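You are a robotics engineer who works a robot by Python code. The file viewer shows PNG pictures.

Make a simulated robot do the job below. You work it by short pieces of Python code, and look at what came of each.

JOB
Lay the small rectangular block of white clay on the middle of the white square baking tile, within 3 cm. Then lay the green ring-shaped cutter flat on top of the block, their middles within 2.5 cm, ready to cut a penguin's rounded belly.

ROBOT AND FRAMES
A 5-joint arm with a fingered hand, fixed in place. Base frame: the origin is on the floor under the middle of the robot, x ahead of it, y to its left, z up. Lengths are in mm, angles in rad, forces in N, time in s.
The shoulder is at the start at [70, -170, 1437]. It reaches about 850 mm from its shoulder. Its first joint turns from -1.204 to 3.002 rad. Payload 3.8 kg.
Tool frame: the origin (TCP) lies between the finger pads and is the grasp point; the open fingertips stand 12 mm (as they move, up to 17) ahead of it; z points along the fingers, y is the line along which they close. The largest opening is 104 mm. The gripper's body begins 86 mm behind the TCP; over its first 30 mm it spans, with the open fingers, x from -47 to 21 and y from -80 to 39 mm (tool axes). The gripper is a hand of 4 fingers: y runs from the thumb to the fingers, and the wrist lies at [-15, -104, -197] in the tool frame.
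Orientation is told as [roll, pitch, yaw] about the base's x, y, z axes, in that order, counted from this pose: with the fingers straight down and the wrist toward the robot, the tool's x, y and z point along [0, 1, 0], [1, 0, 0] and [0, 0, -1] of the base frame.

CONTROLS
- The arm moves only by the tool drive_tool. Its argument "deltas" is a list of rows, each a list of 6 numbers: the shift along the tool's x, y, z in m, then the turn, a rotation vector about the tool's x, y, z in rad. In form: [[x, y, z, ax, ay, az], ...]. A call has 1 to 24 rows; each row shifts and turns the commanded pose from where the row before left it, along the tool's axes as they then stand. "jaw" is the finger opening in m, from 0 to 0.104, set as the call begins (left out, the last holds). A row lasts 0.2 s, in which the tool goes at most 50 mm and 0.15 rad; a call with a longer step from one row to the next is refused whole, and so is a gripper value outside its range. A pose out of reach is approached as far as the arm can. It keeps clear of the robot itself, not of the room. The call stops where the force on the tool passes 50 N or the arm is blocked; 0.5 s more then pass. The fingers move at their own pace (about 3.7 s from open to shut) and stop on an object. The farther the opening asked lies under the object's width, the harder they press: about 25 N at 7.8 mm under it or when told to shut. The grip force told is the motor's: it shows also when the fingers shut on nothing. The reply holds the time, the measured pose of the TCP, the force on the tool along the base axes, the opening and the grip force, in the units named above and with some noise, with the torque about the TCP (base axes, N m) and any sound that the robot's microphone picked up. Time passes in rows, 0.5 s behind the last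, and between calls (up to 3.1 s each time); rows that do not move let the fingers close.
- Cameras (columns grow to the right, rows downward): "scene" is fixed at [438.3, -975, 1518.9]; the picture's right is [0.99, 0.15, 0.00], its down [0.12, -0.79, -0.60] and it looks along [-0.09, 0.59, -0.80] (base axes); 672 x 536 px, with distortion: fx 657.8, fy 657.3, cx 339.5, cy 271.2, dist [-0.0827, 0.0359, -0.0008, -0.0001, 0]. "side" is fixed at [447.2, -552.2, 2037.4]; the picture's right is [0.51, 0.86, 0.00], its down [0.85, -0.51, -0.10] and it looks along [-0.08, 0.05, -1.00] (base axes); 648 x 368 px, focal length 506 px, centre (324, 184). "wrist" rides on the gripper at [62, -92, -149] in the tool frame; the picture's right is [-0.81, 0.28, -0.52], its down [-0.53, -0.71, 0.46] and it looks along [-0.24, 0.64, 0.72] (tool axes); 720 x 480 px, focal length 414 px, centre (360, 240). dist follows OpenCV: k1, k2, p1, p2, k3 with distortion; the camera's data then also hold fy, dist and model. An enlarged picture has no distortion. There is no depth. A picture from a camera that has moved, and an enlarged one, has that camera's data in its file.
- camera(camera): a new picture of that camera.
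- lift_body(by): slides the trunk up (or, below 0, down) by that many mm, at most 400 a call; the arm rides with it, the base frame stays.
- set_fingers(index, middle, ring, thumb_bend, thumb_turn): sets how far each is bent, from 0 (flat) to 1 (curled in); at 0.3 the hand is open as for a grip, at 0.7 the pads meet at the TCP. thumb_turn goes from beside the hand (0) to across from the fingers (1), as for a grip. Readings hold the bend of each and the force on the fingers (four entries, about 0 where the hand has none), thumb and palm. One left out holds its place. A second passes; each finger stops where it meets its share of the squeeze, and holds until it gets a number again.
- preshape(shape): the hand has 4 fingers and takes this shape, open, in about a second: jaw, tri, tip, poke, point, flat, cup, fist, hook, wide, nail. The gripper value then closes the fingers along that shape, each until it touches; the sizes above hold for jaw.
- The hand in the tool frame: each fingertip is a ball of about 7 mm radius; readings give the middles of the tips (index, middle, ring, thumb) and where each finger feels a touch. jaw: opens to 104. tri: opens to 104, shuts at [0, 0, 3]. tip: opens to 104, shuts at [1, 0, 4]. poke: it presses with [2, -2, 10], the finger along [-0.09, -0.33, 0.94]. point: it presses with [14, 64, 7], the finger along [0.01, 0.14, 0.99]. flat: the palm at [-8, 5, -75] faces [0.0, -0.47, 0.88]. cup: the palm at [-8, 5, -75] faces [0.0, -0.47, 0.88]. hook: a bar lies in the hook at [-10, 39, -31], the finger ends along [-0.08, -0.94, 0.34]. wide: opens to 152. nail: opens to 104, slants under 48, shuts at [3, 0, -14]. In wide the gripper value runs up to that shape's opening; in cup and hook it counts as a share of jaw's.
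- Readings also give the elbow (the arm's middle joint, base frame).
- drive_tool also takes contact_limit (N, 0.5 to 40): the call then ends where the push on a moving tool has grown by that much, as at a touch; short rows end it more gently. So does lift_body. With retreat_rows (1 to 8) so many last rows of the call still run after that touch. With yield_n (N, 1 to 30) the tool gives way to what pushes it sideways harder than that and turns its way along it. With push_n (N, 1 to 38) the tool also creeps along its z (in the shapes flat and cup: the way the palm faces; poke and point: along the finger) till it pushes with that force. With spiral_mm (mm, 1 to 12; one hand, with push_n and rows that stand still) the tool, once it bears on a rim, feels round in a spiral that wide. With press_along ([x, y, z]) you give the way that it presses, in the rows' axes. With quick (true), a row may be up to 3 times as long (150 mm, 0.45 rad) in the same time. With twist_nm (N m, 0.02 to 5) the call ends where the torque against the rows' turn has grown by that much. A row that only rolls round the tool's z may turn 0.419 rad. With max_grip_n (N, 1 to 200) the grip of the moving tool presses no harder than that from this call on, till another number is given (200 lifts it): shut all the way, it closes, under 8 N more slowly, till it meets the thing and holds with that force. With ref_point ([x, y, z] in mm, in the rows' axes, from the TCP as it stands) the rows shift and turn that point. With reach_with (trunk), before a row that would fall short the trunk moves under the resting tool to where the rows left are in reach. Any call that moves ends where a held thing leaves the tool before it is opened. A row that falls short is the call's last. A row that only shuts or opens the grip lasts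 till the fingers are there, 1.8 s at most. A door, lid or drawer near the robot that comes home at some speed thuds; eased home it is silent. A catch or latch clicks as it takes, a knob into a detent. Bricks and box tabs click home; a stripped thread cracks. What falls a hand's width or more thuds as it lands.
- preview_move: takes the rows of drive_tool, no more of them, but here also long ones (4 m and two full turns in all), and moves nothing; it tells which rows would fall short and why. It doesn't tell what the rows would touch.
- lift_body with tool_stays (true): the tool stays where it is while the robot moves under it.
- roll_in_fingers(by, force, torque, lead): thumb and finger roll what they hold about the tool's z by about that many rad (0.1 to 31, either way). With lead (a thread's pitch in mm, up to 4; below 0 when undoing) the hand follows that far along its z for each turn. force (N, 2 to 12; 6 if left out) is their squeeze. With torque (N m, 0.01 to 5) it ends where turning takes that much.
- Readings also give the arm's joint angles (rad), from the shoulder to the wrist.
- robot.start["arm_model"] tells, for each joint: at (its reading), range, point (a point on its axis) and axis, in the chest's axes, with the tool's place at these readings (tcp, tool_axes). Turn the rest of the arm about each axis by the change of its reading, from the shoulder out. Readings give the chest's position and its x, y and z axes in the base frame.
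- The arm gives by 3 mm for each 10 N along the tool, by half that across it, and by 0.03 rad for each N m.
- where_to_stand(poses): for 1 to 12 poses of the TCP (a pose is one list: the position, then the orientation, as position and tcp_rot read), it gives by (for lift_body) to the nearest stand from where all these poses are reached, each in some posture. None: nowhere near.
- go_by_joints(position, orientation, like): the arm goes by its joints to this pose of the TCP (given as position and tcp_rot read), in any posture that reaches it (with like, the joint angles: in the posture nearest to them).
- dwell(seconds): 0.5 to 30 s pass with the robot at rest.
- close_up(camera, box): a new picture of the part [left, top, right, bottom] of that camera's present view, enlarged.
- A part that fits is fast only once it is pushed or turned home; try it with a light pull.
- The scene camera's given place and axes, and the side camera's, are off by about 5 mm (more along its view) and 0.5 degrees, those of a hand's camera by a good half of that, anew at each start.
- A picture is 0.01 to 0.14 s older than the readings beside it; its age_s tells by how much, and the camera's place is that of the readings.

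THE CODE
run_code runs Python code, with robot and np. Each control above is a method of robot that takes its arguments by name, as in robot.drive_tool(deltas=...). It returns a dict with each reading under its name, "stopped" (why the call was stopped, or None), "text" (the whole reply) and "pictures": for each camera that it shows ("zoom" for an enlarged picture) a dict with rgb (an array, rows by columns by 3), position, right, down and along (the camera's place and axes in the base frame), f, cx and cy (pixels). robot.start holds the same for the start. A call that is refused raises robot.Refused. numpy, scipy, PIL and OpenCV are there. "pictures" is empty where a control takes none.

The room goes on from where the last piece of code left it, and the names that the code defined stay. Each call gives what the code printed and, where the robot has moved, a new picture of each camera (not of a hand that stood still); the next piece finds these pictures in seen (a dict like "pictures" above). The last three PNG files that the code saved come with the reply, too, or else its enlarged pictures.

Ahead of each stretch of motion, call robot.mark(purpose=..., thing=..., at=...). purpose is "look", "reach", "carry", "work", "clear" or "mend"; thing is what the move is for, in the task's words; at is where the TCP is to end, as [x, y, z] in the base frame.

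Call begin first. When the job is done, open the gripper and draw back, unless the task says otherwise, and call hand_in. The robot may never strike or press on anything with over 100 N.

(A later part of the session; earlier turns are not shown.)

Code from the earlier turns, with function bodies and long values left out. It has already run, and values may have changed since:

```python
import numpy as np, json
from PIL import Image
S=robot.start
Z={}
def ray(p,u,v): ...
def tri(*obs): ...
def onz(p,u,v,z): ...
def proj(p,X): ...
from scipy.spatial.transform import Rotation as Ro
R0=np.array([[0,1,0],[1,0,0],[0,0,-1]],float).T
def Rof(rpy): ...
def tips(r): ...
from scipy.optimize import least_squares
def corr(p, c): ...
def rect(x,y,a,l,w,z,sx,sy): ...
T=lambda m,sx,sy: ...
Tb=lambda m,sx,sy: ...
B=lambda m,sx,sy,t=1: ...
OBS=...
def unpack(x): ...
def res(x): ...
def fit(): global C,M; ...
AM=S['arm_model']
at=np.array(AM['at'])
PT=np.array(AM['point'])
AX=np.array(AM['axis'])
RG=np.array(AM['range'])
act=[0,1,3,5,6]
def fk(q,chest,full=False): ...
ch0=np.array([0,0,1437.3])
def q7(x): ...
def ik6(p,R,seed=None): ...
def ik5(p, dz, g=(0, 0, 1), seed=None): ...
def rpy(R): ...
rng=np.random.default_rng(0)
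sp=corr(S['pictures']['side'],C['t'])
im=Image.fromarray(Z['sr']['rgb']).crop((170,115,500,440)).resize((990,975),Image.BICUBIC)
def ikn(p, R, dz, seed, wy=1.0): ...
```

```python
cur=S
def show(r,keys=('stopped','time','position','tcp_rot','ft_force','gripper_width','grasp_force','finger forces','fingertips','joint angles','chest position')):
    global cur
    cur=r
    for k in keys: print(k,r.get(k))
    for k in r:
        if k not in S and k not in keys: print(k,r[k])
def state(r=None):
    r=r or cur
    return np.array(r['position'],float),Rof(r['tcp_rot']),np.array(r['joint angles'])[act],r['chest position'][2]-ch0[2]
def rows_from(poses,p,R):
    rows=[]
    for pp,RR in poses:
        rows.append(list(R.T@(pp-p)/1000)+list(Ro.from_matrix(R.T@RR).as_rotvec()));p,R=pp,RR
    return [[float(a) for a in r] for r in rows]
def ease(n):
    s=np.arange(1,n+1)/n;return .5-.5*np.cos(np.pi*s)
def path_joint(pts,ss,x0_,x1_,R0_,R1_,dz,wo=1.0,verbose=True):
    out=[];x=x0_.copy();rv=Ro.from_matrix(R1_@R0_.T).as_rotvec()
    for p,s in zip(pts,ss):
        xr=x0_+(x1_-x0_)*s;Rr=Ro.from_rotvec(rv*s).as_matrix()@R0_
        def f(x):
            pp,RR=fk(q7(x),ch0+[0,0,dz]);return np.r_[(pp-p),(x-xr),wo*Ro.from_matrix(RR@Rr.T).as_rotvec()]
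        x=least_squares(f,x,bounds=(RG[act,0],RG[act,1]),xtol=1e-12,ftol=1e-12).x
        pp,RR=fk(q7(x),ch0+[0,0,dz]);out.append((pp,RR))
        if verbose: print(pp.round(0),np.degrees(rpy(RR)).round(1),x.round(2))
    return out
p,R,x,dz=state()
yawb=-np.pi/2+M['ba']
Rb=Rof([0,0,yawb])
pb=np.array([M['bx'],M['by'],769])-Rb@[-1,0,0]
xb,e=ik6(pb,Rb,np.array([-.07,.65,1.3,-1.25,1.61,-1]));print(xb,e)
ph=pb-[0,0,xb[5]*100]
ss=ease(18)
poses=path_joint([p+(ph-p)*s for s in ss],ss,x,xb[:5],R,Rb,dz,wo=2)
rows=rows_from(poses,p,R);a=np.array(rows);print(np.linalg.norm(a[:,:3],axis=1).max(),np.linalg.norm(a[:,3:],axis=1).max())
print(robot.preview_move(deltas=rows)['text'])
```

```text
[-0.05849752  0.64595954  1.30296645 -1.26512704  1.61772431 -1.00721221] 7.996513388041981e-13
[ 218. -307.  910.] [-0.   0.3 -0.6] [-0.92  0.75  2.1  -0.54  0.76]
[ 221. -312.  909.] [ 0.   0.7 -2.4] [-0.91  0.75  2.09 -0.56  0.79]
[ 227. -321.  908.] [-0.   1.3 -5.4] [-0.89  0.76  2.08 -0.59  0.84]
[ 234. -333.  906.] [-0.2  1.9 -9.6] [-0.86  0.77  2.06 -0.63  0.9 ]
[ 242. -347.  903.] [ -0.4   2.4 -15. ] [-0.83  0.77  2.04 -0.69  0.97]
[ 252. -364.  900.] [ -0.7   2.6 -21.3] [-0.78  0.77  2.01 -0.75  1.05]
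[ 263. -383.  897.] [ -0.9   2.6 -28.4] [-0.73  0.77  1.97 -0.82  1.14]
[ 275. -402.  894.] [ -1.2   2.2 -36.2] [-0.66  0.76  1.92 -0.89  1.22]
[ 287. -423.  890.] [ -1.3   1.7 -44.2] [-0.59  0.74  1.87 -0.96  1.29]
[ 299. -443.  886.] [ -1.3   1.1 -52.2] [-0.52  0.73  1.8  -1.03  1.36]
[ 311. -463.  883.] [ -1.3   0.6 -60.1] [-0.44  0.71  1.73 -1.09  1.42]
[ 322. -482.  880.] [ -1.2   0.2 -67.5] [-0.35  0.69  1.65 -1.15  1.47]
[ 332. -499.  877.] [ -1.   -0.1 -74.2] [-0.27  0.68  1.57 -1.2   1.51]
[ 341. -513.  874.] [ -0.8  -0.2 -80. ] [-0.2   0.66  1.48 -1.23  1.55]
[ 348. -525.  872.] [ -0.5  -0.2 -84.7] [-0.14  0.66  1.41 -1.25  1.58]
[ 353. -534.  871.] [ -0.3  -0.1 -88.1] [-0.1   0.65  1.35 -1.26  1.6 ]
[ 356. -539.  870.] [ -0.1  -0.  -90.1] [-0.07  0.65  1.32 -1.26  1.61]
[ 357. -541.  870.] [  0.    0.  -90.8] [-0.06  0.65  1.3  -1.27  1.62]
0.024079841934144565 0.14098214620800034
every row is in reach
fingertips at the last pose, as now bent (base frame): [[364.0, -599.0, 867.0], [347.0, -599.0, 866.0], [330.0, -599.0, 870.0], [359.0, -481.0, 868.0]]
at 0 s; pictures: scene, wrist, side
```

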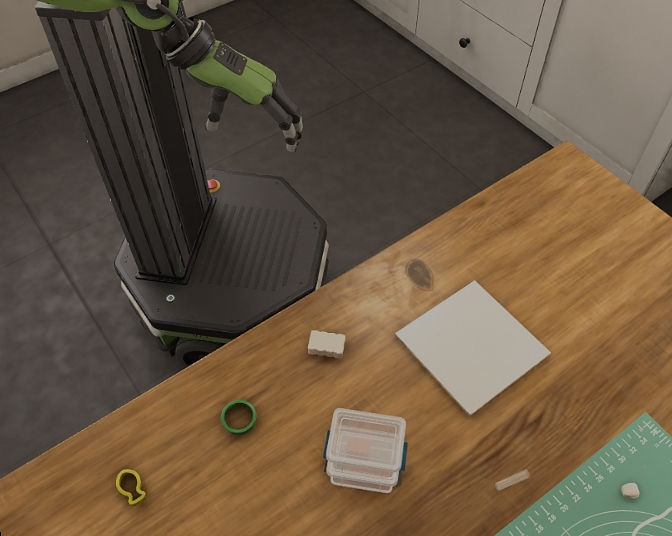

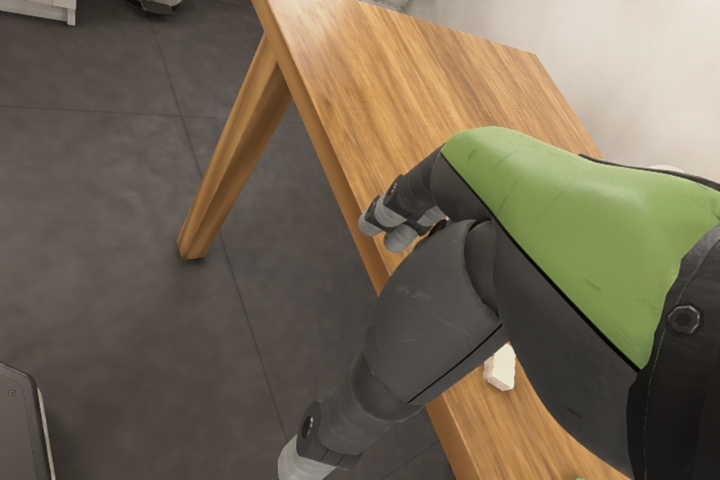

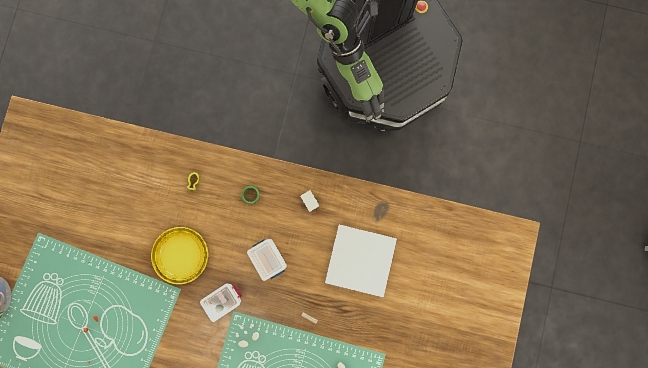

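```python
robot.mark(purpose='reach',thing='block of white clay',at=[float(v) for v in pb.round(0)])
r=robot.preshape(shape='tri');print(r['fingertips'])
r=robot.drive_tool(deltas=rows,jaw=0.052);show(r)
print(tips(r).round(1));print(fk(r['joint angles'],np.array(r['chest position'])*[0,0,1])[0])
```

```text
[[8.0, 57.5, 2.9], [-8.9, 58.9, 4.0], [-24.8, -6.6, -49.9], [0.5, -58.9, 2.3]]
stopped None
time 4.8
position [359.3, -540.4, 871.3]
tcp_rot [0.0, 0.003, -1.585]
ft_force [-0.3, -0.6, -0.3]
gripper_width 51.0
grasp_force 0.0
finger forces [0.0, 0.0, 0.1, 0.0, 0.1, 0.1]
fingertips [[7.7, 33.4, 4.7], [-9.0, 33.3, 2.7], [-24.5, -6.8, -56.7], [-1.3, -33.0, 2.8]]
joint angles [-0.054, 0.646, 0.0, 1.309, 0.0, -1.274, 1.616]
chest position [0.9, -0.6, 1437.3]
joints allow a turn about the tool's z of [0.0, 0.0]
[[ 366.5 -573.9  866.5]
 [ 349.8 -573.6  868.5]
 [ 334.9 -533.4  928. ]
 [ 358.5 -507.4  868.6]]
[ 360.03286092 -539.89765398  872.24160098]
at 5 s; pictures: scene, wrist, side
```

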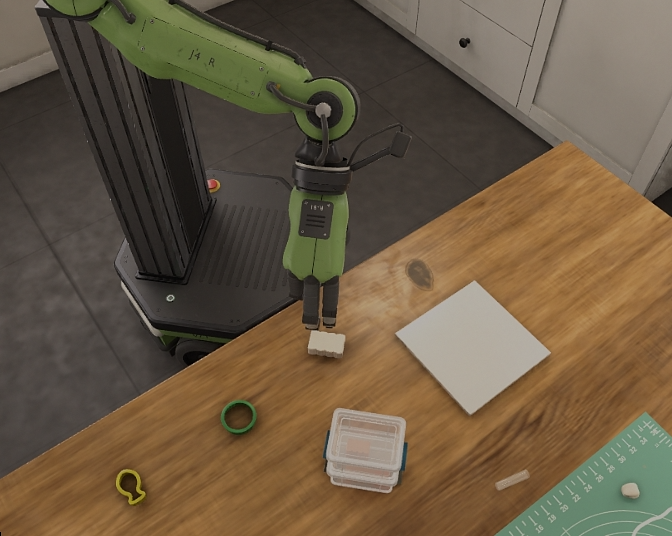

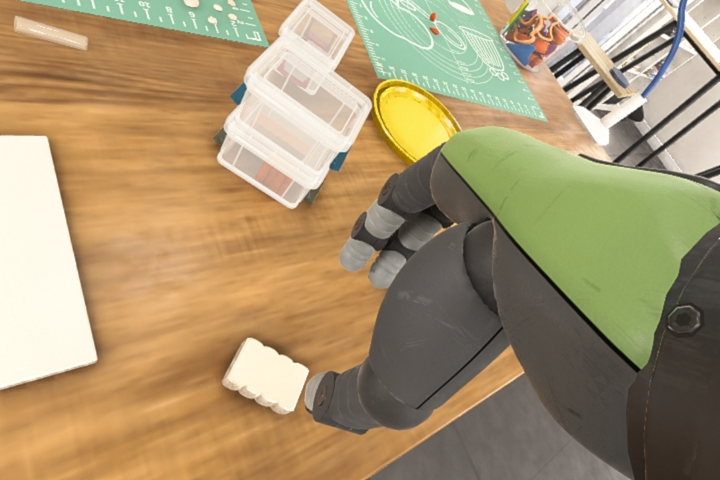

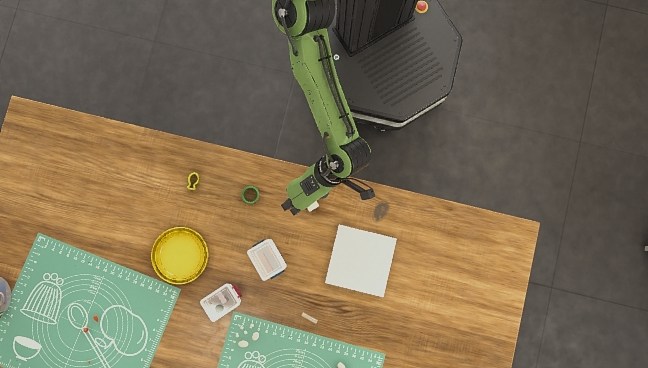

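```python
Z['w1']=seen['wrist']
Z['wb2']=robot.close_up(camera='wrist',box=[190,325,340,425])['pictures']['zoom']
Z['wt2']=robot.close_up(camera='wrist',box=[0,120,390,380])['pictures']['zoom']
Z['sf2']=robot.close_up(camera='scene',box=[270,280,382,370])['pictures']['zoom']
tp2=tips(cur)
q=corr(Z['wb2'],C['w']);print([proj(q,B(M,a,b,t)).round(0) for t in (1,0) for a,b in [(-1,-1),(-1,1),(1,1),(1,-1)]])
q=corr(Z['wt2'],C['w']);print([proj(q,T(M,a,b)).round(0) for a,b in [(-1,-1),(-1,1)]])
q=corr(Z['sf2'],C['s']);print([proj(q,t).round(0) for t in tp2])
```

```text
[array([581., 215.]), array([507., 409.]), array([191., 247.]), array([290.,  56.]), array([542., 235.]), array([468., 424.]), array([162., 269.]), array([259.,  83.])]
[array([89., 26.]), array([185., 440.])]
[array([355., 255.]), array([271., 238.]), array([ 221., -115.]), array([367., -25.])]
at 5 s; pictures: 021_zoom.png, 022_zoom.png, 023_zoom.png
```

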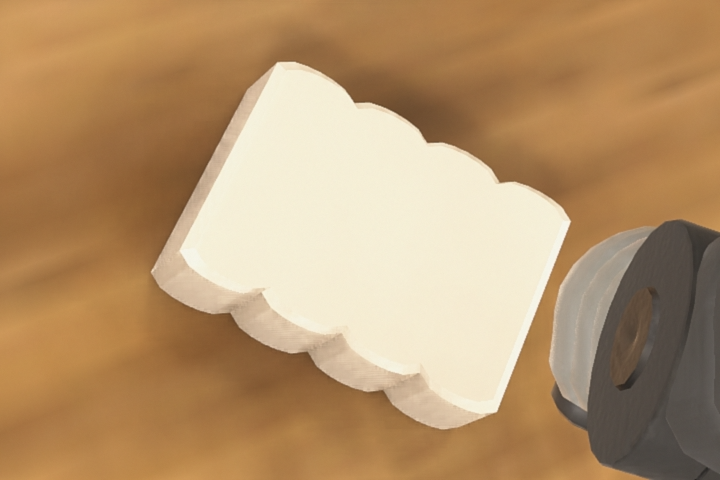

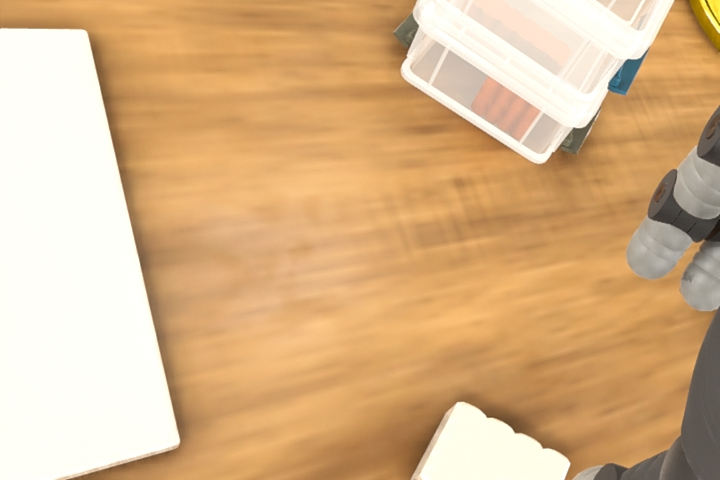

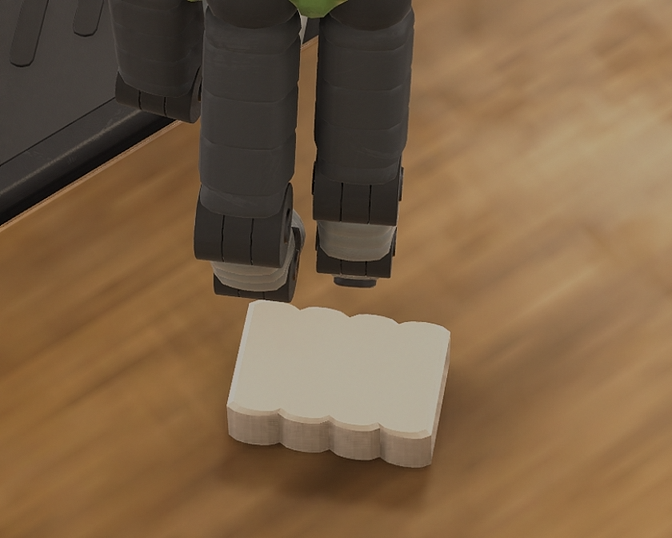

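```python
OBS+=[('wb2',lambda m:B(m,-1,-1),(571,221),4),('wb2',lambda m:B(m,-1,1),(497,412),4),('wb2',lambda m:B(m,1,1),(180,253),4),('wb2',lambda m:B(m,1,-1),(277,62),4),
('wb2',lambda m:B(m,1,1,0),(151,272),4),('wb2',lambda m:B(m,1,-1,0),(247,90),4),
('wt2',lambda m:T(m,-1,-1),(87,29),2),('wt2',lambda m:T(m,-1,1),(180,443),2),
('wt2',lambda m:tp2[0],(651,255),2.5)]
fit()
w=corr(Z['w1'],C['w']);sp=corr(S['pictures']['side'],C['t'])
for a,b in [((243,82),(287,268)),((341,154),(269,238)),((373,103),(247,249)),((283,35),(265,281))]:
    print(tri((w,*a),(sp,*b)))
print([onz(w,u,v,M['zt']).round(0) for u,v in [(217,160),(293,209)]])
```

```text
zt 751.832 +- 1.31
ht 4.171 +- 0.87
hb 12.842 +- 0.48
hr 9.3 +- 2.32
tx 550.617 +- 0.98
ty -508.305 +- 0.96
ta 0.788 +- 0.0
ts 148.776 +- 0.68
bx 357.085 +- 0.42
by -540.425 +- 0.55
ba -0.013 +- 0.01
bl 45.803 +- 0.33
bw 27.003 +- 0.29
rx 265.884 +- 0.96
ry -660.949 +- 1.14
cx 704.005 +- 2.37
cy -70.669 +- 2.46
rr 22.0 +- 5.0
{'s': array([ 1.1520e+00,  2.3264e+00, -3.6728e+00, -2.3000e-03, -0.0000e+00,
       -1.7000e-03]), 't': array([-2.161e-01, -1.390e-01,  5.597e+00,  9.000e-04, -3.000e-04,
        5.600e-03]), 'w': array([ 2.6115e+00,  4.8380e-01,  2.5937e+00,  1.2000e-03, -3.0000e-03,
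        4.0000e-04])} 13.384480847972382
[-0.  -1.1 -0.1  0.7 -0.3 -0.7  0.5  2.  -0.5 -0.5  0.2  0.1  0.  -0.1
 -0.6  0.2  0.  -0.2 -0.1  0.3  0.2 -0.   0.1  0.   0.1 -0.5  0.3  0.2
  0.   0.3  0.6 -0.5 -1.   0.3  0.1  0.4  0.7 -0.3 -0.2  0.2 -0.2 -0.3
 -0.2  0.   0.3  0.1 -0.1 -0.   0.1  0.1 -0.  -0.1 -0.1  0.1  0.  -0.6
 -0.3  0.2 -1.1  1.  -0.7  0.5 -0.3 -0.2  0.2 -0.2  0.   0.3 -0.1 -0.2
  0.4 -0.1  0.   0.5  0.4 -0.4 -0.5 -0.3  0.   0.   2.1 -1.2  0.3  0.6
 -0.5 -0.3 -0.  -0.2 -0.1 -0.   0.8  0.1 -0.   0.8  1.2  0.2  0.7  0.3
 -0.8  0.1  0. ]
(array([ 467.6, -668. ,  837.9]), [1.3, 1.3])
(array([ 388.7, -668.7,  834.8]), [1.8, 1.8])
(array([ 385.5, -724.4,  846. ]), [2.5, 2.5])
(array([ 467.2, -725.9,  845.4]), [0.8, 0.8])
[array([ 463., -675.,  752.]), array([ 393., -675.,  752.])]
at 5 s; pictures: none, as the robot has not moved
```

```python
robot.mark(purpose='reach',thing='block of white clay',at=[359,-540,764])
r=robot.lift_body(by=-90);show(r,('stopped','time','position','ft_force','chest position'))
r=robot.lift_body(by=float(763.5-r['position'][2]),contact_limit=2.5);show(r)
print(tips(r).round(1))
Z['x']=robot.close_up(camera='scene',box=[270,300,382,390])['pictures']['zoom']
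Z['x2']=robot.close_up(camera='wrist',box=[230,220,530,420])['pictures']['zoom']
```

```text
stopped None
time 6.4
position [358.4, -540.9, 781.0]
ft_force [0.0, -0.3, 1.0]
chest position [-0.5, -0.4, 1348.0]
stopped None
time 8.0
position [358.7, -540.7, 762.9]
tcp_rot [-0.002, 0.002, -1.585]
ft_force [0.2, 0.2, -0.2]
gripper_width 51.0
grasp_force 0.0
finger forces [0.0, 0.1, 0.0, 0.0, 0.0, 0.0]
fingertips [[7.7, 33.4, 4.7], [-9.0, 33.3, 2.7], [-24.5, -6.8, -56.7], [-1.3, -33.0, 2.8]]
joint angles [-0.056, 0.646, 0.0, 1.306, 0.0, -1.271, 1.614]
chest position [0.7, -0.4, 1328.9]
[[ 365.9 -574.2  758.1]
 [ 349.2 -573.9  760.2]
 [ 334.4 -533.7  819.7]
 [ 357.9 -507.7  760.2]]
at 8 s; pictures: scene, wrist, side, 026_zoom.png, 027_zoom.png
```

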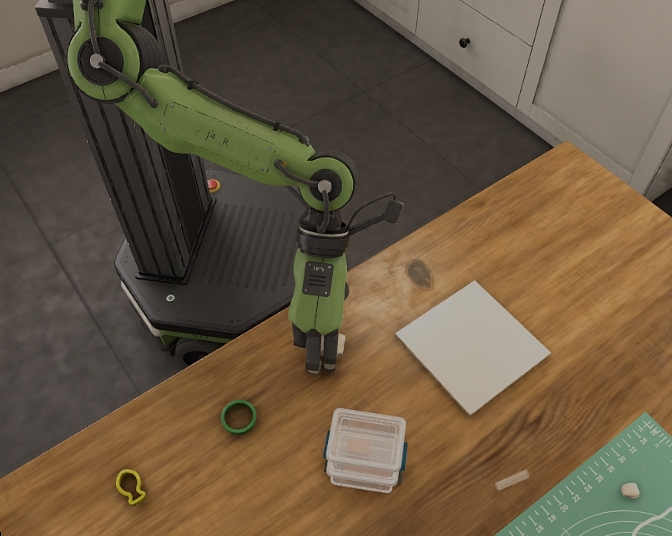

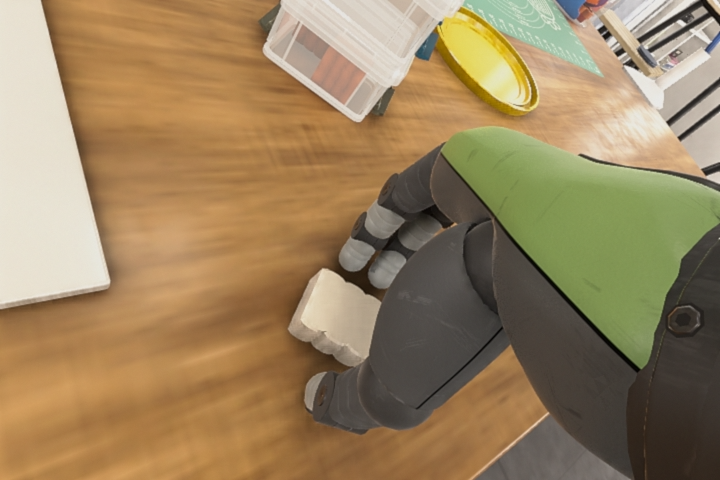

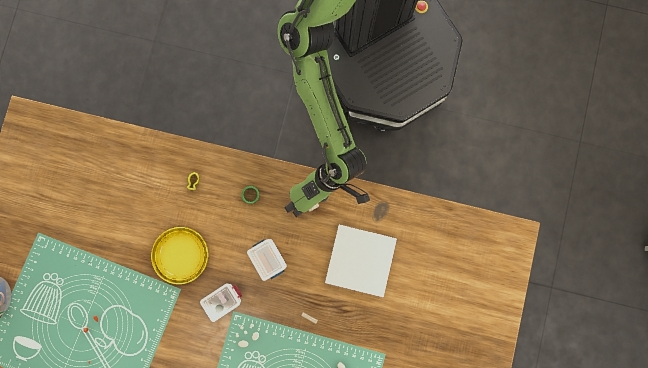

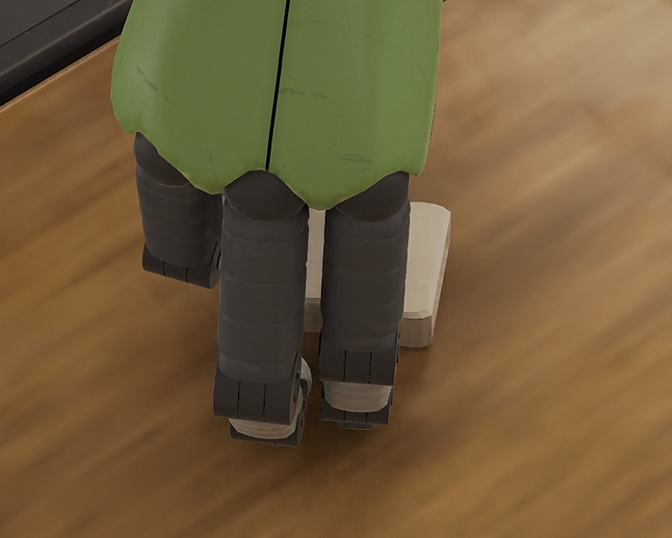

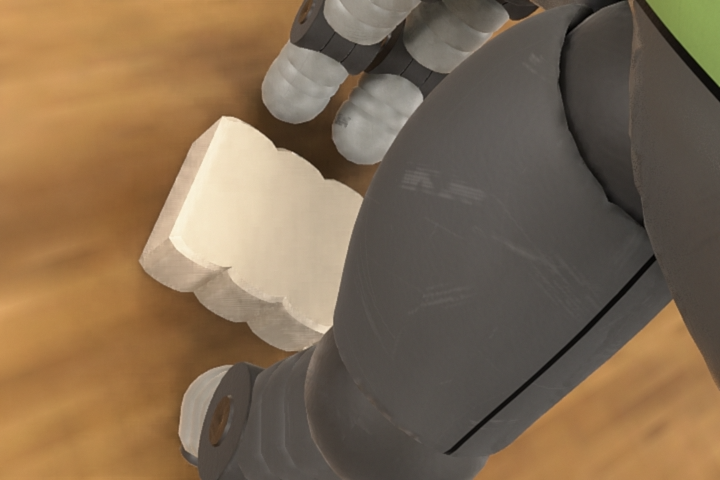

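```python
Z['wb3']=Z['x2'];Z['w3']=seen['wrist']
OBS+=[('wb3',lambda m:B(m,1,1),(169,237),3),('wb3',lambda m:B(m,1,-1),(221,117),3),('wb3',lambda m:B(m,1,1,0),(139,261),3),('wb3',lambda m:B(m,1,-1,0),(191,145),3),
('w3',lambda m:T(m,-1,1),(110,285),1.5)]
fit()
robot.mark(purpose='reach',thing='block of white clay',at=[359,-541,763])
r=robot.drive_tool(deltas=[[0]*6]*2,jaw=0.0,max_grip_n=6);show(r)
print(tips(r).round(1))
```

```text
zt 749.5 +- 0.96
ht 4.41 +- 0.76
hb 13.076 +- 0.43
hr 9.496 +- 2.33
tx 552.094 +- 0.79
ty -508.473 +- 0.95
ta 0.788 +- 0.0
ts 149.77 +- 0.58
bx 357.287 +- 0.38
by -540.76 +- 0.54
ba -0.013 +- 0.01
bl 46.213 +- 0.29
bw 26.995 +- 0.26
rx 265.485 +- 0.93
ry -661.965 +- 1.08
cx 706.54 +- 2.15
cy -68.26 +- 2.31
rr 22.0 +- 5.0
{'s': array([ 1.1730e+00,  2.6592e+00, -7.7300e+00, -3.0000e-03,  3.0000e-04,
       -1.4000e-03]), 't': array([-4.280e-01, -2.440e-01,  3.218e-01,  6.000e-04, -1.000e-04,
        5.900e-03]), 'w': array([ 3.5028e+00,  4.9500e-02,  2.4960e+00, -7.0000e-04, -7.4000e-03,
        2.6000e-03])} 18.065238838117597
[-0.1 -1.2 -0.1  0.5 -0.2 -0.8  0.5  2.  -0.5 -0.4  0.3  0.1  0.2 -0.1
 -0.5  0.3 -0.  -0.  -0.2  0.2 -0.   0.1  0.1  0.2  0.2 -0.6  0.1  0.2
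  0.1  0.3  0.6 -0.6 -1.2  0.2 -0.   0.4  0.8 -0.3 -0.1  0.1 -0.2 -0.3
 -0.4 -0.   0.2  0.2 -0.  -0.   0.   0.  -0.1 -0.1 -0.   0.1  0.3 -0.6
 -0.3  0.1 -1.   1.  -0.6  0.5 -0.5 -0.1 -0.2 -0.1 -0.3  0.  -0.5 -0.4
 -0.2  0.1 -0.3  0.2 -0.1 -0.2 -0.4  0.6  0.1  0.2  2.2 -1.1  0.2  0.7
  1.  -0.3  0.2  0.4  0.9 -0.6 -0.  -0.7  0.3  0.7 -1.1 -0.4  0.  -0.2
 -0.1 -0.1  0.   0.1 -0.   0.8  1.6  0.   0.6 -0.2 -1.9  0.7  0. ]
stopped None
time 10.4
position [359.6, -540.7, 764.9]
tcp_rot [0.0, 0.001, -1.585]
ft_force [-1.3, -1.9, 3.6]
gripper_width 15.4
grasp_force 6.0
finger forces [0.0, 0.0, 0.0, 0.0, 0.1, 0.1]
fingertips [[9.2, 15.3, 5.7], [-9.1, 16.8, 4.6], [-25.7, -6.1, -62.7], [0.7, -20.7, 4.6]]
joint angles [-0.054, 0.646, 0.0, 1.306, 0.0, -1.271, 1.614]
chest position [0.3, -0.2, 1329.0]
mean force [-0.17, -0.84, 1.95]
joints allow a turn about the tool's z of [0.0, 0.0]
[[ 368.6 -556.1  759.2]
 [ 350.3 -557.4  760.3]
 [ 334.  -534.3  827.6]
 [ 360.6 -520.   760.3]]
at 10 s; pictures: scene, wrist, side
```

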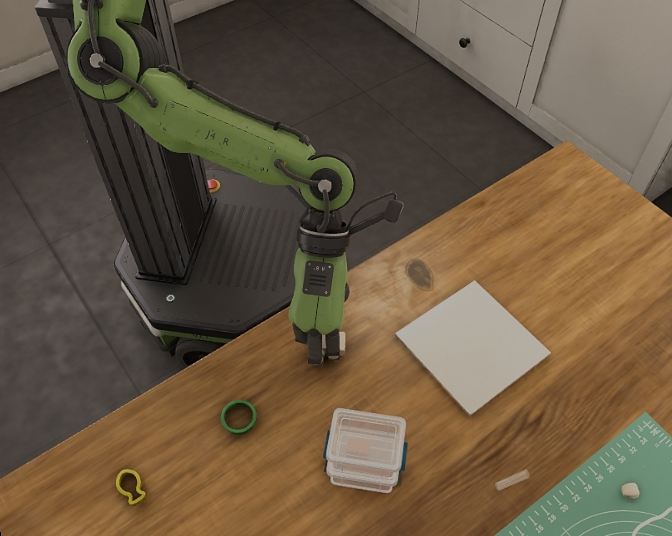

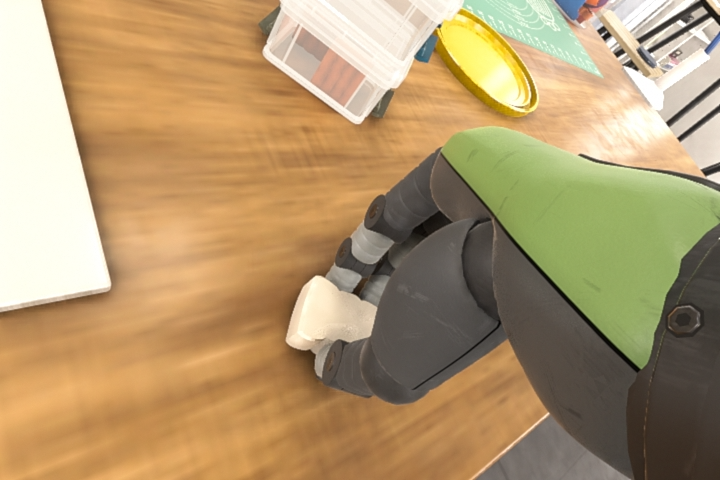

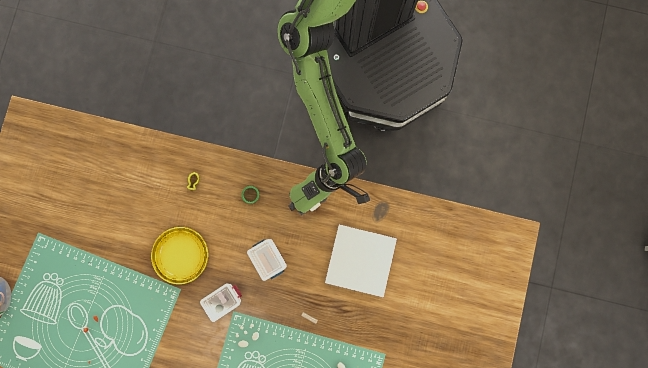

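```python
r=robot.close_up(camera='wrist',box=[250,250,430,370]);Z['x2']=r['pictures']['zoom'];print(r['text'])
Z['x']=robot.close_up(camera='scene',box=[270,300,382,390])['pictures']['zoom']
Z['x3']=robot.close_up(camera='side',box=[255,170,363,231])['pictures']['zoom']
```

```text
4.00 times; it has an f, cx and cy of its own
at 10 s; pictures: 031_zoom.png, 032_zoom.png, 033_zoom.png
```

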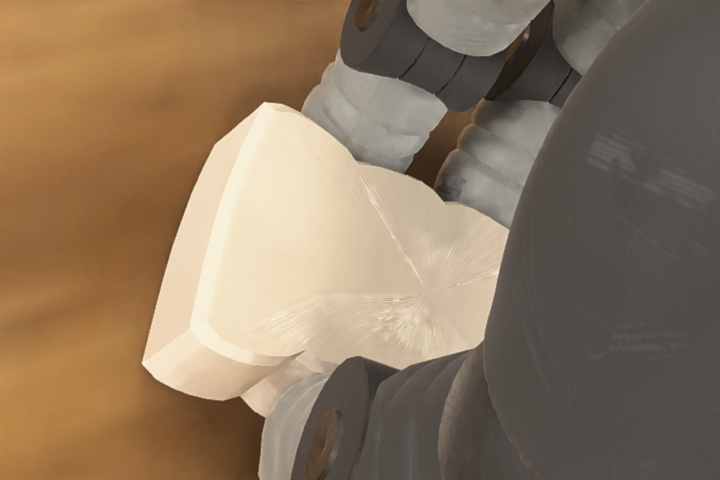

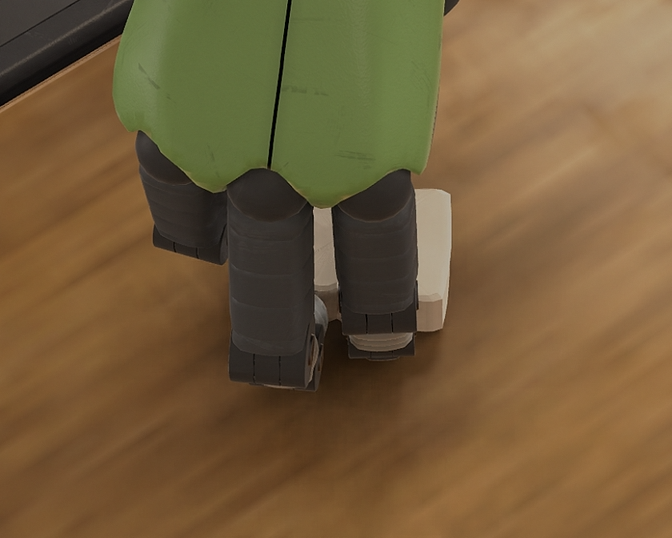

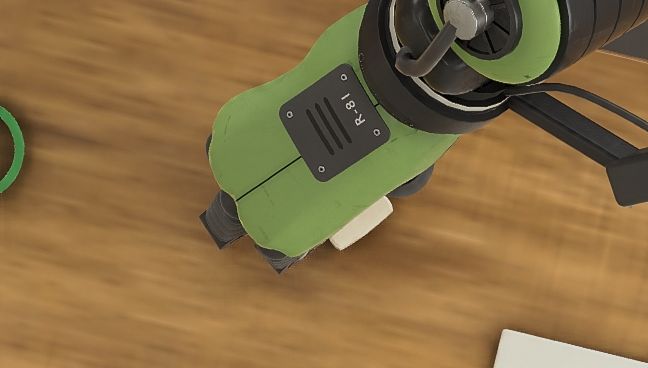

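```python
def bez(P,ss):
    P=np.array(P,float);from math import comb
    n=len(P)-1;t=np.linspace(0,1,400)
    c=sum(comb(n,i)*(t**i*(1-t)**(n-i))[:,None]*P[i] for i in range(n+1))
    L=np.r_[0,np.cumsum(np.linalg.norm(np.diff(c,axis=0),axis=1))]
    H=np.r_[0,np.cumsum(np.linalg.norm(np.diff(c[:,:2],axis=0),axis=1))]
    pts=np.array([[np.interp(s*L[-1],L,c[:,k]) for k in range(3)] for s in ss])
    return pts,np.interp(ss*L[-1],L,H/max(H[-1],1e-9))
p,R,x,dz=state()
tc=np.array([551.5,-508.4])
pt=np.r_[tc,776]-Rof([0,0,np.radians(-52)])@[-2,-2.5,0]
xt,e=ik5(pt-[0,0,4],dz,seed=np.array([.48,.48,.7,-.73,.76]));Rt=fk(q7(xt),ch0+[0,0,dz])[1];print(xt,e,np.degrees(rpy(Rt)))
xt=ikn(pt,Rt,dz,xt)
ss=ease(16)
pts,hs=bez([p,p+[0,0,40],p+[10,0,50],pt+[-10,0,35],pt+[0,0,25],pt],ss)
poses=path_joint(pts,hs,x,xt,R,Rt,dz,wo=4)
rows=rows_from(poses,p,R);a=np.array(rows);print(np.linalg.norm(a[:,:3],axis=1).max(),np.linalg.norm(a[:,3:],axis=1).max())
pv=robot.preview_move(deltas=rows)['text'];print(pv)
if 'every row is in reach' in pv:
    robot.mark(purpose='carry',thing='block of white clay',at=[float(round(pt[0])),float(round(pt[1])),769.])
    r=robot.drive_tool(deltas=rows,jaw=0.019,max_grip_n=4);show(r)
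    Z['x2']=robot.close_up(camera='wrist',box=[250,250,430,370])['pictures']['zoom']
    Z['x']=robot.close_up(camera='scene',box=[380,272,568,422])['pictures']['zoom']
```

```text
[ 0.49067914  0.48504442  0.69884488 -0.73944247  0.75277624] 3.8999997592799843e-07 [-2.86473996e-06  5.72932996e-07 -5.07571411e+01]
[ 360. -541.  767.] [ -0.1  -0.3 -90.8] [-0.06  0.65  1.32 -1.28  1.62]
[ 360. -541.  774.] [ -0.2  -0.7 -90.8] [-0.06  0.66  1.35 -1.31  1.62]
[ 363. -540.  784.] [ -0.3  -1.4 -90.2] [-0.07  0.67  1.38 -1.34  1.61]
[ 373. -539.  794.] [ -0.5  -1.6 -88.2] [-0.05  0.68  1.41 -1.35  1.58]
[ 389. -536.  801.] [ -0.6  -1.4 -84.9] [-0.02  0.67  1.4  -1.34  1.51]
[ 409. -533.  805.] [ -0.6  -1.  -80.9] [ 0.02  0.66  1.37 -1.3   1.43]
[ 430. -529.  807.] [ -0.6  -0.6 -76.5] [ 0.07  0.64  1.33 -1.26  1.33]
[ 453. -526.  807.] [ -0.6  -0.3 -71.8] [ 0.13  0.62  1.28 -1.2   1.23]
[ 475. -522.  807.] [ -0.6  -0.1 -67.2] [ 0.19  0.6   1.22 -1.14  1.13]
[ 497. -518.  805.] [ -0.6  -0.1 -62.8] [ 0.25  0.57  1.14 -1.08  1.04]
[ 516. -515.  803.] [ -0.7  -0.1 -58.8] [ 0.31  0.55  1.06 -1.01  0.95]
[ 534. -512.  799.] [ -0.7  -0.2 -55.4] [ 0.37  0.53  0.97 -0.95  0.87]
[ 547. -510.  793.] [ -0.7  -0.2 -52.7] [ 0.42  0.51  0.88 -0.88  0.81]
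[ 553. -509.  785.] [ -0.5  -0.2 -51.3] [ 0.46  0.5   0.79 -0.81  0.77]
[ 555. -509.  778.] [ -0.2  -0.1 -50.9] [ 0.48  0.49  0.74 -0.77  0.76]
[ 555. -509.  776.] [ -0.1  -0.1 -50.8] [ 0.48  0.49  0.73 -0.76  0.76]
0.022803432114973432 0.08142665447132676
every row is in reach
fingertips at the last pose, as now bent (base frame): [[571.0, -514.0, 769.0], [557.0, -527.0, 770.0], [530.0, -519.0, 837.0], [541.0, -493.0, 770.0]]
stopped None
time 14.2
position [554.3, -508.5, 775.8]
tcp_rot [0.0, -0.002, -0.887]
ft_force [-0.5, -0.1, -0.5]
gripper_width 19.7
grasp_force 2.5
finger forces [0.0, 0.0, 0.0, 0.1, 0.0, 0.0]
fingertips [[8.7, 16.5, 4.4], [-8.1, 18.3, 3.6], [-24.7, -6.9, -57.5], [0.3, -19.3, 2.6]]
joint angles [0.475, 0.487, 0.0, 0.733, 0.0, -0.759, 0.761]
chest position [0.9, -0.4, 1329.0]
joints allow a turn about the tool's z of [0.0, 0.0]
at 14 s; pictures: scene, wrist, side, 036_zoom.png, 037_zoom.png
```

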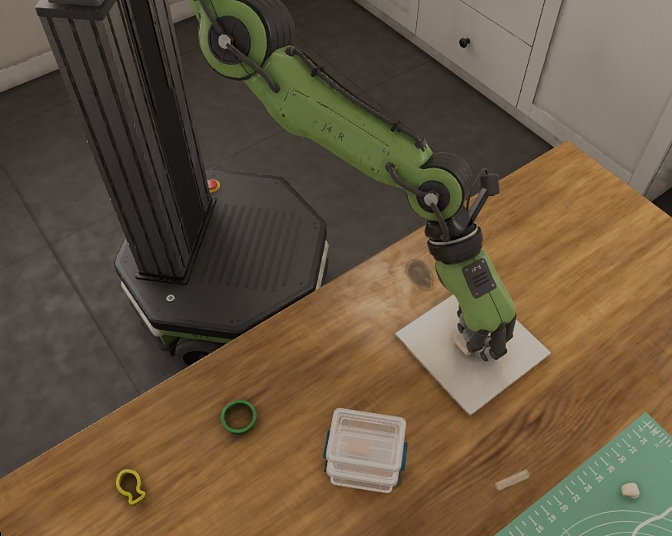

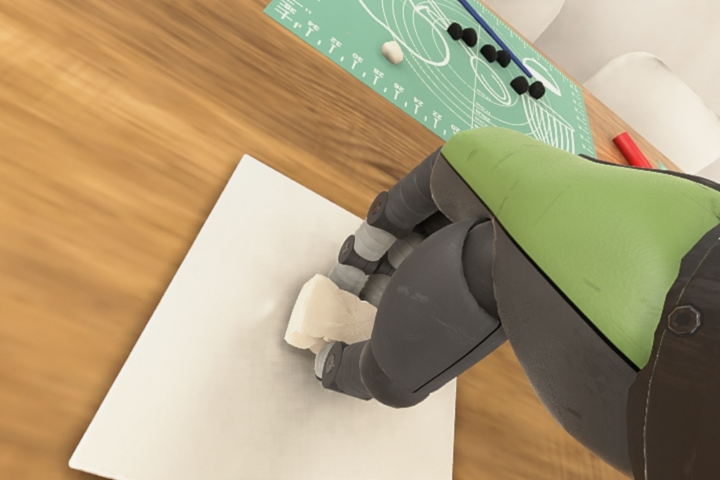

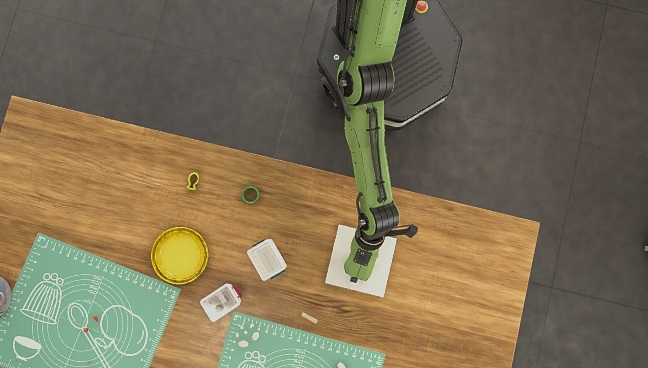

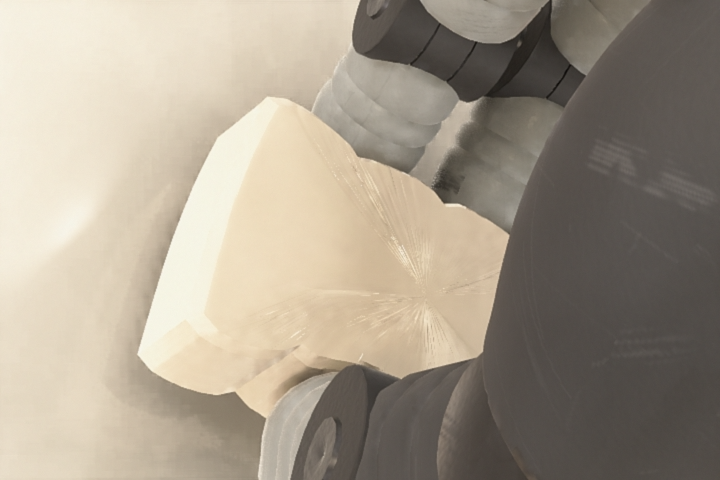

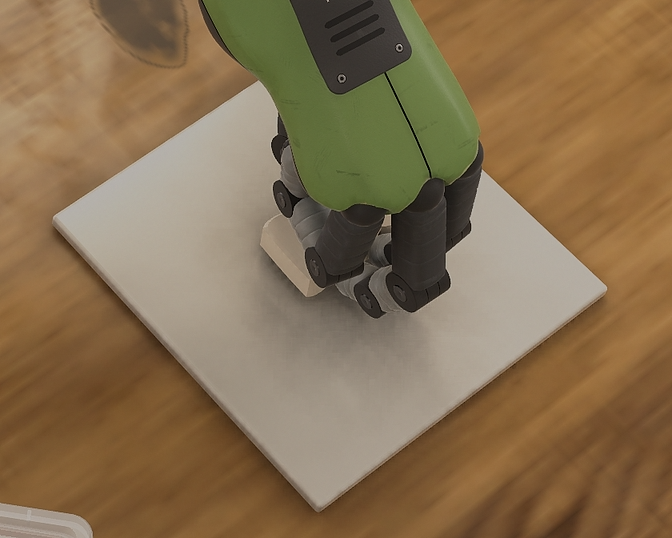

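```python
robot.mark(purpose='carry',thing='block of white clay',at=[554,-509,769])
r=robot.drive_tool(deltas=[[0,0,.0025,0,0,0],[0,0,.002,0,0,0],[0,0,.0015,0,0,0],[0,0,.001,0,0,0]],contact_limit=2);show(r)
Z['x2']=robot.close_up(camera='wrist',box=[250,250,430,370])['pictures']['zoom']
Z['x']=robot.close_up(camera='scene',box=[420,300,532,390])['pictures']['zoom']
```

```text
stopped stopped in row 4: the force on the tool changed by as much as was asked; the commanded pose now lies on the row's line, as far along as the tool got
time 15.5
position [552.4, -508.2, 771.6]
tcp_rot [0.001, 0.0, -0.887]
ft_force [-0.5, 0.0, 0.0]
gripper_width 18.3
grasp_force 1.6
finger forces [0.0, 0.0, 0.0, 0.0, 0.0, 0.0]
fingertips [[8.7, 16.5, 4.4], [-8.4, 17.5, 4.0], [-24.8, -6.1, -58.4], [0.1, -20.3, 3.7]]
joint angles [0.483, 0.485, 0.0, 0.702, 0.0, -0.735, 0.757]
chest position [0.6, -0.2, 1329.0]
joints allow a turn about the tool's z of [0.0, 0.0]
stopped in row 4 the force on the tool changed by as much as was asked; the commanded pose now lies on the row's line, as far along as the tool got
at 16 s; pictures: scene, wrist, side, 040_zoom.png, 041_zoom.png
```

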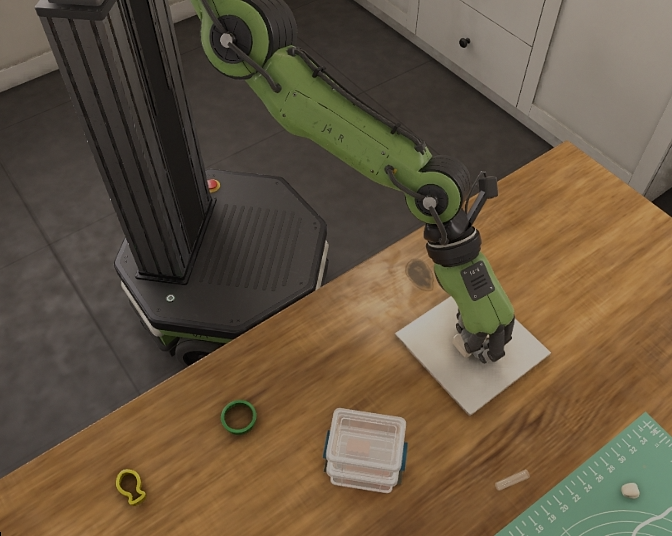

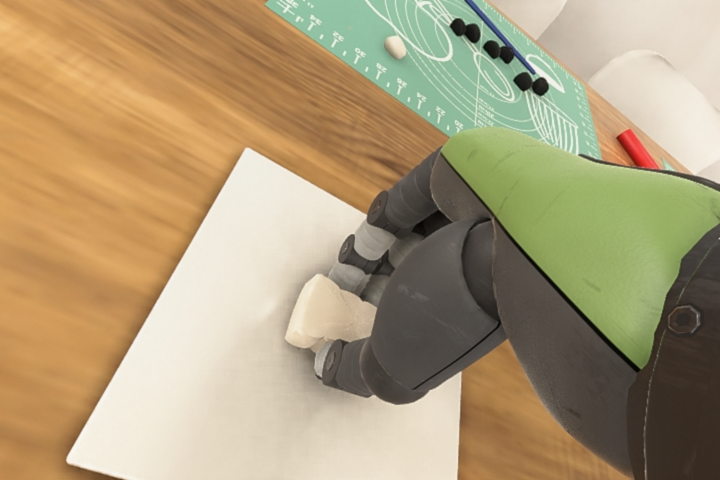

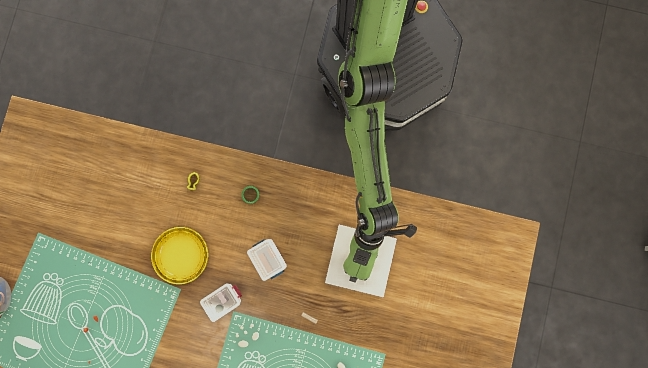

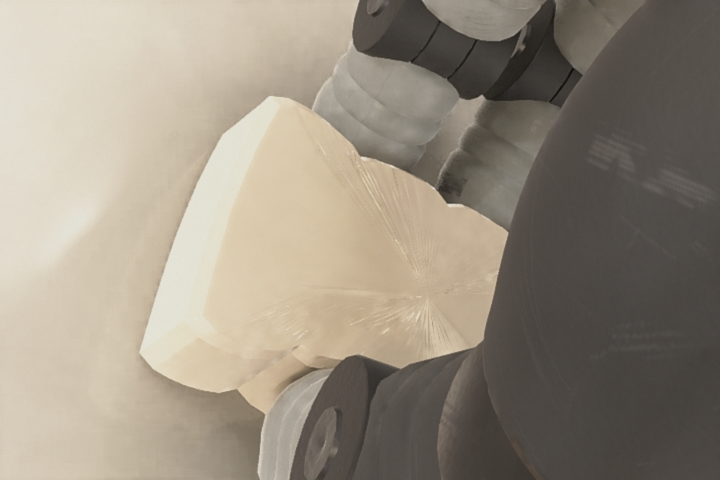

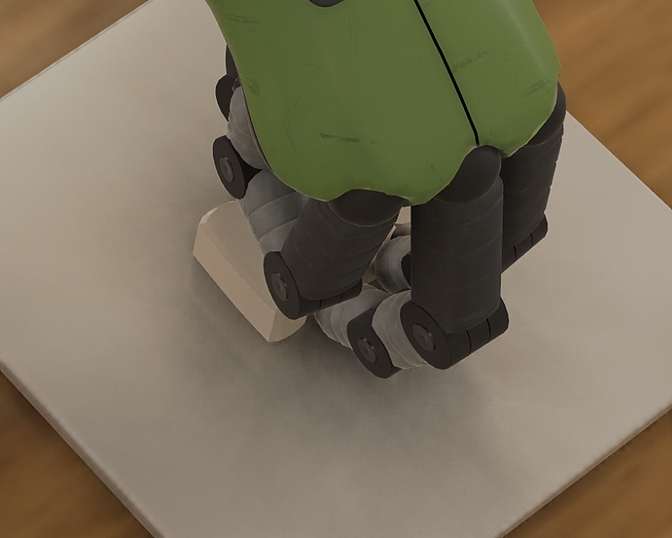

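```python
def Rg(yaw,g):
    g=np.array(g,float);g/=np.linalg.norm(g);ax=np.cross(g,[0,0,1]);n=np.linalg.norm(ax)
    return Rof([0,0,yaw])@Ro.from_rotvec(ax/max(n,1e-12)*np.arcsin(n)).as_matrix()
def clear_box(pp,RR):
    G=np.array([[a,b,c] for a in(-47,-10,24) for b in(-60,0,58) for c in(12,-30,-80)])@RR.T+pp
    lo=np.array([376,-736,740]);hi=np.array([476,-662,852])
    return np.linalg.norm(np.maximum(0,np.maximum(lo-G,G-hi)),axis=1).min()
p,R,x,dz=state()
g=[-.05,-.01,1]
for yaw in [-50,-40,-30,-20]:
    Rr=Rg(np.radians(yaw),g);pr=np.array([265.6,-661.7,762])-Rr@[-.5,.5,0]
    print(yaw,ik6(pr,Rr,np.array([-.93,1.37,1.23,.03,1.79,-1.9])))
Rr=Rg(np.radians(-25),g);pr=np.array([265.6,-661.7,762])-Rr@[-.5,.5,0]
xr,e=ik6(pr,Rr,np.array([-.93,1.37,1.23,.03,1.79,-1.9]))
ph=pr+[0,0,dz-xr[5]*100];print(xr,ph)
ss=ease(22)
pts,hs=bez([p,p+[0,0,55],p+[-10,0,75],[330,-550,ph[2]+5],[285,-600,ph[2]+5],ph],ss)
poses=path_joint(pts,hs,x,xr[:5],R,Rr,dz,wo=1.5)
print([round(clear_box(*a)) for a in poses])
rows=rows_from(poses,p,R);a=np.array(rows);print(np.linalg.norm(a[:,:3],axis=1).max(),np.linalg.norm(a[:,3:],axis=1).max())
pv=robot.preview_move(deltas=rows)['text'];print(pv)
```

```text
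-50 (array([-1.01120829,  1.43062506,  1.35065891, -0.24192735,  2.1876782 ,
       -1.94300035]), np.float64(1.5065667167810608e-11))
-40 (array([-0.93112383,  1.36003299,  1.26808007, -0.07580524,  1.95266268,
       -1.90038668]), np.float64(8.829226987396679e-15))
-30 (array([-0.89946958,  1.34053592,  1.18960652,  0.09983272,  1.78588129,
       -1.92636747]), np.float64(3.72330756892577e-15))
-20 (array([-0.89439469,  1.3517219 ,  1.11695766,  0.27766422,  1.65737737,
       -2.0194118 ]), np.float64(1.7470597814295457e-10))
[-0.89457388  1.34323876  1.15271559  0.188664    1.71819641 -1.96527646] [ 265.35785388 -661.03594707  850.24762016]
[ 552. -508.  774.] [ -0.3   0.2 -50.9] [ 0.48  0.49  0.73 -0.76  0.76]
[ 552. -508.  779.] [ -0.8   0.4 -51. ] [ 0.47  0.49  0.76 -0.8   0.76]
[ 551. -508.  789.] [ -1.6   0.6 -51.2] [ 0.46  0.5   0.81 -0.85  0.76]
[ 548. -509.  801.] [ -2.5   0.4 -51.4] [ 0.43  0.51  0.9  -0.92  0.76]
[ 538. -511.  813.] [ -3.3  -1.  -51.1] [ 0.37  0.53  1.03 -0.98  0.78]
[ 523. -514.  824.] [ -3.4  -3.8 -50. ] [ 0.26  0.57  1.17 -1.    0.83]
[ 503. -519.  831.] [ -2.7  -7.6 -48. ] [ 0.14  0.62  1.31 -0.96  0.89]
[ 481. -525.  837.] [ -1.2 -11.6 -45.2] [-0.01  0.69  1.42 -0.87  0.99]
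[ 457. -531.  841.] [  0.6 -14.6 -41.6] [-0.16  0.78  1.49 -0.74  1.1 ]
[ 432. -539.  845.] [  2.4 -16.  -37.7] [-0.3   0.88  1.53 -0.6   1.22]
[ 407. -548.  848.] [  3.9 -15.4 -33.7] [-0.44  0.99  1.53 -0.45  1.35]
[ 382. -558.  850.] [  4.9 -13.2 -29.9] [-0.57  1.1   1.52 -0.32  1.47]
[ 359. -569.  851.] [  6.   -9.7 -26.4] [-0.68  1.21  1.47 -0.17  1.58]
[ 336. -581.  852.] [  7.8  -6.  -23.4] [-0.78  1.29  1.4  -0.01  1.67]
[ 317. -594.  853.] [  9.1  -3.1 -21.6] [-0.83  1.33  1.33  0.12  1.71]
[ 300. -607.  853.] [  9.2  -1.1 -21.1] [-0.87  1.35  1.27  0.2   1.74]
[ 287. -621.  853.] [  8.2   0.  -21.4] [-0.9   1.36  1.22  0.23  1.74]
[ 277. -634.  852.] [  6.7   0.5 -22.2] [-0.91  1.36  1.2   0.23  1.74]
[ 271. -645.  851.] [  5.1   0.3 -23.3] [-0.91  1.36  1.18  0.22  1.74]
[ 268. -654.  851.] [  3.9  -0.1 -24.2] [-0.9   1.35  1.16  0.2   1.73]
[ 266. -659.  850.] [  3.1  -0.4 -24.8] [-0.9   1.35  1.16  0.19  1.72]
[ 265. -661.  850.] [  2.9  -0.6 -25. ] [-0.89  1.34  1.15  0.19  1.72]
[110, 110, 109, 106, 98, 87, 74, 64, 56, 50, 42, 34, 26, 17, 22, 36, 40, 46, 45, 46, 47, 48]
0.026782836804362165 0.09222556603261917
every row is in reach
fingertips at the last pose, as now bent (base frame): [[285.0, -659.0, 846.0], [279.0, -677.0, 845.0], [248.0, -683.0, 907.0], [248.0, -652.0, 845.0]]
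at 16 s; pictures: scene, wrist, side
```

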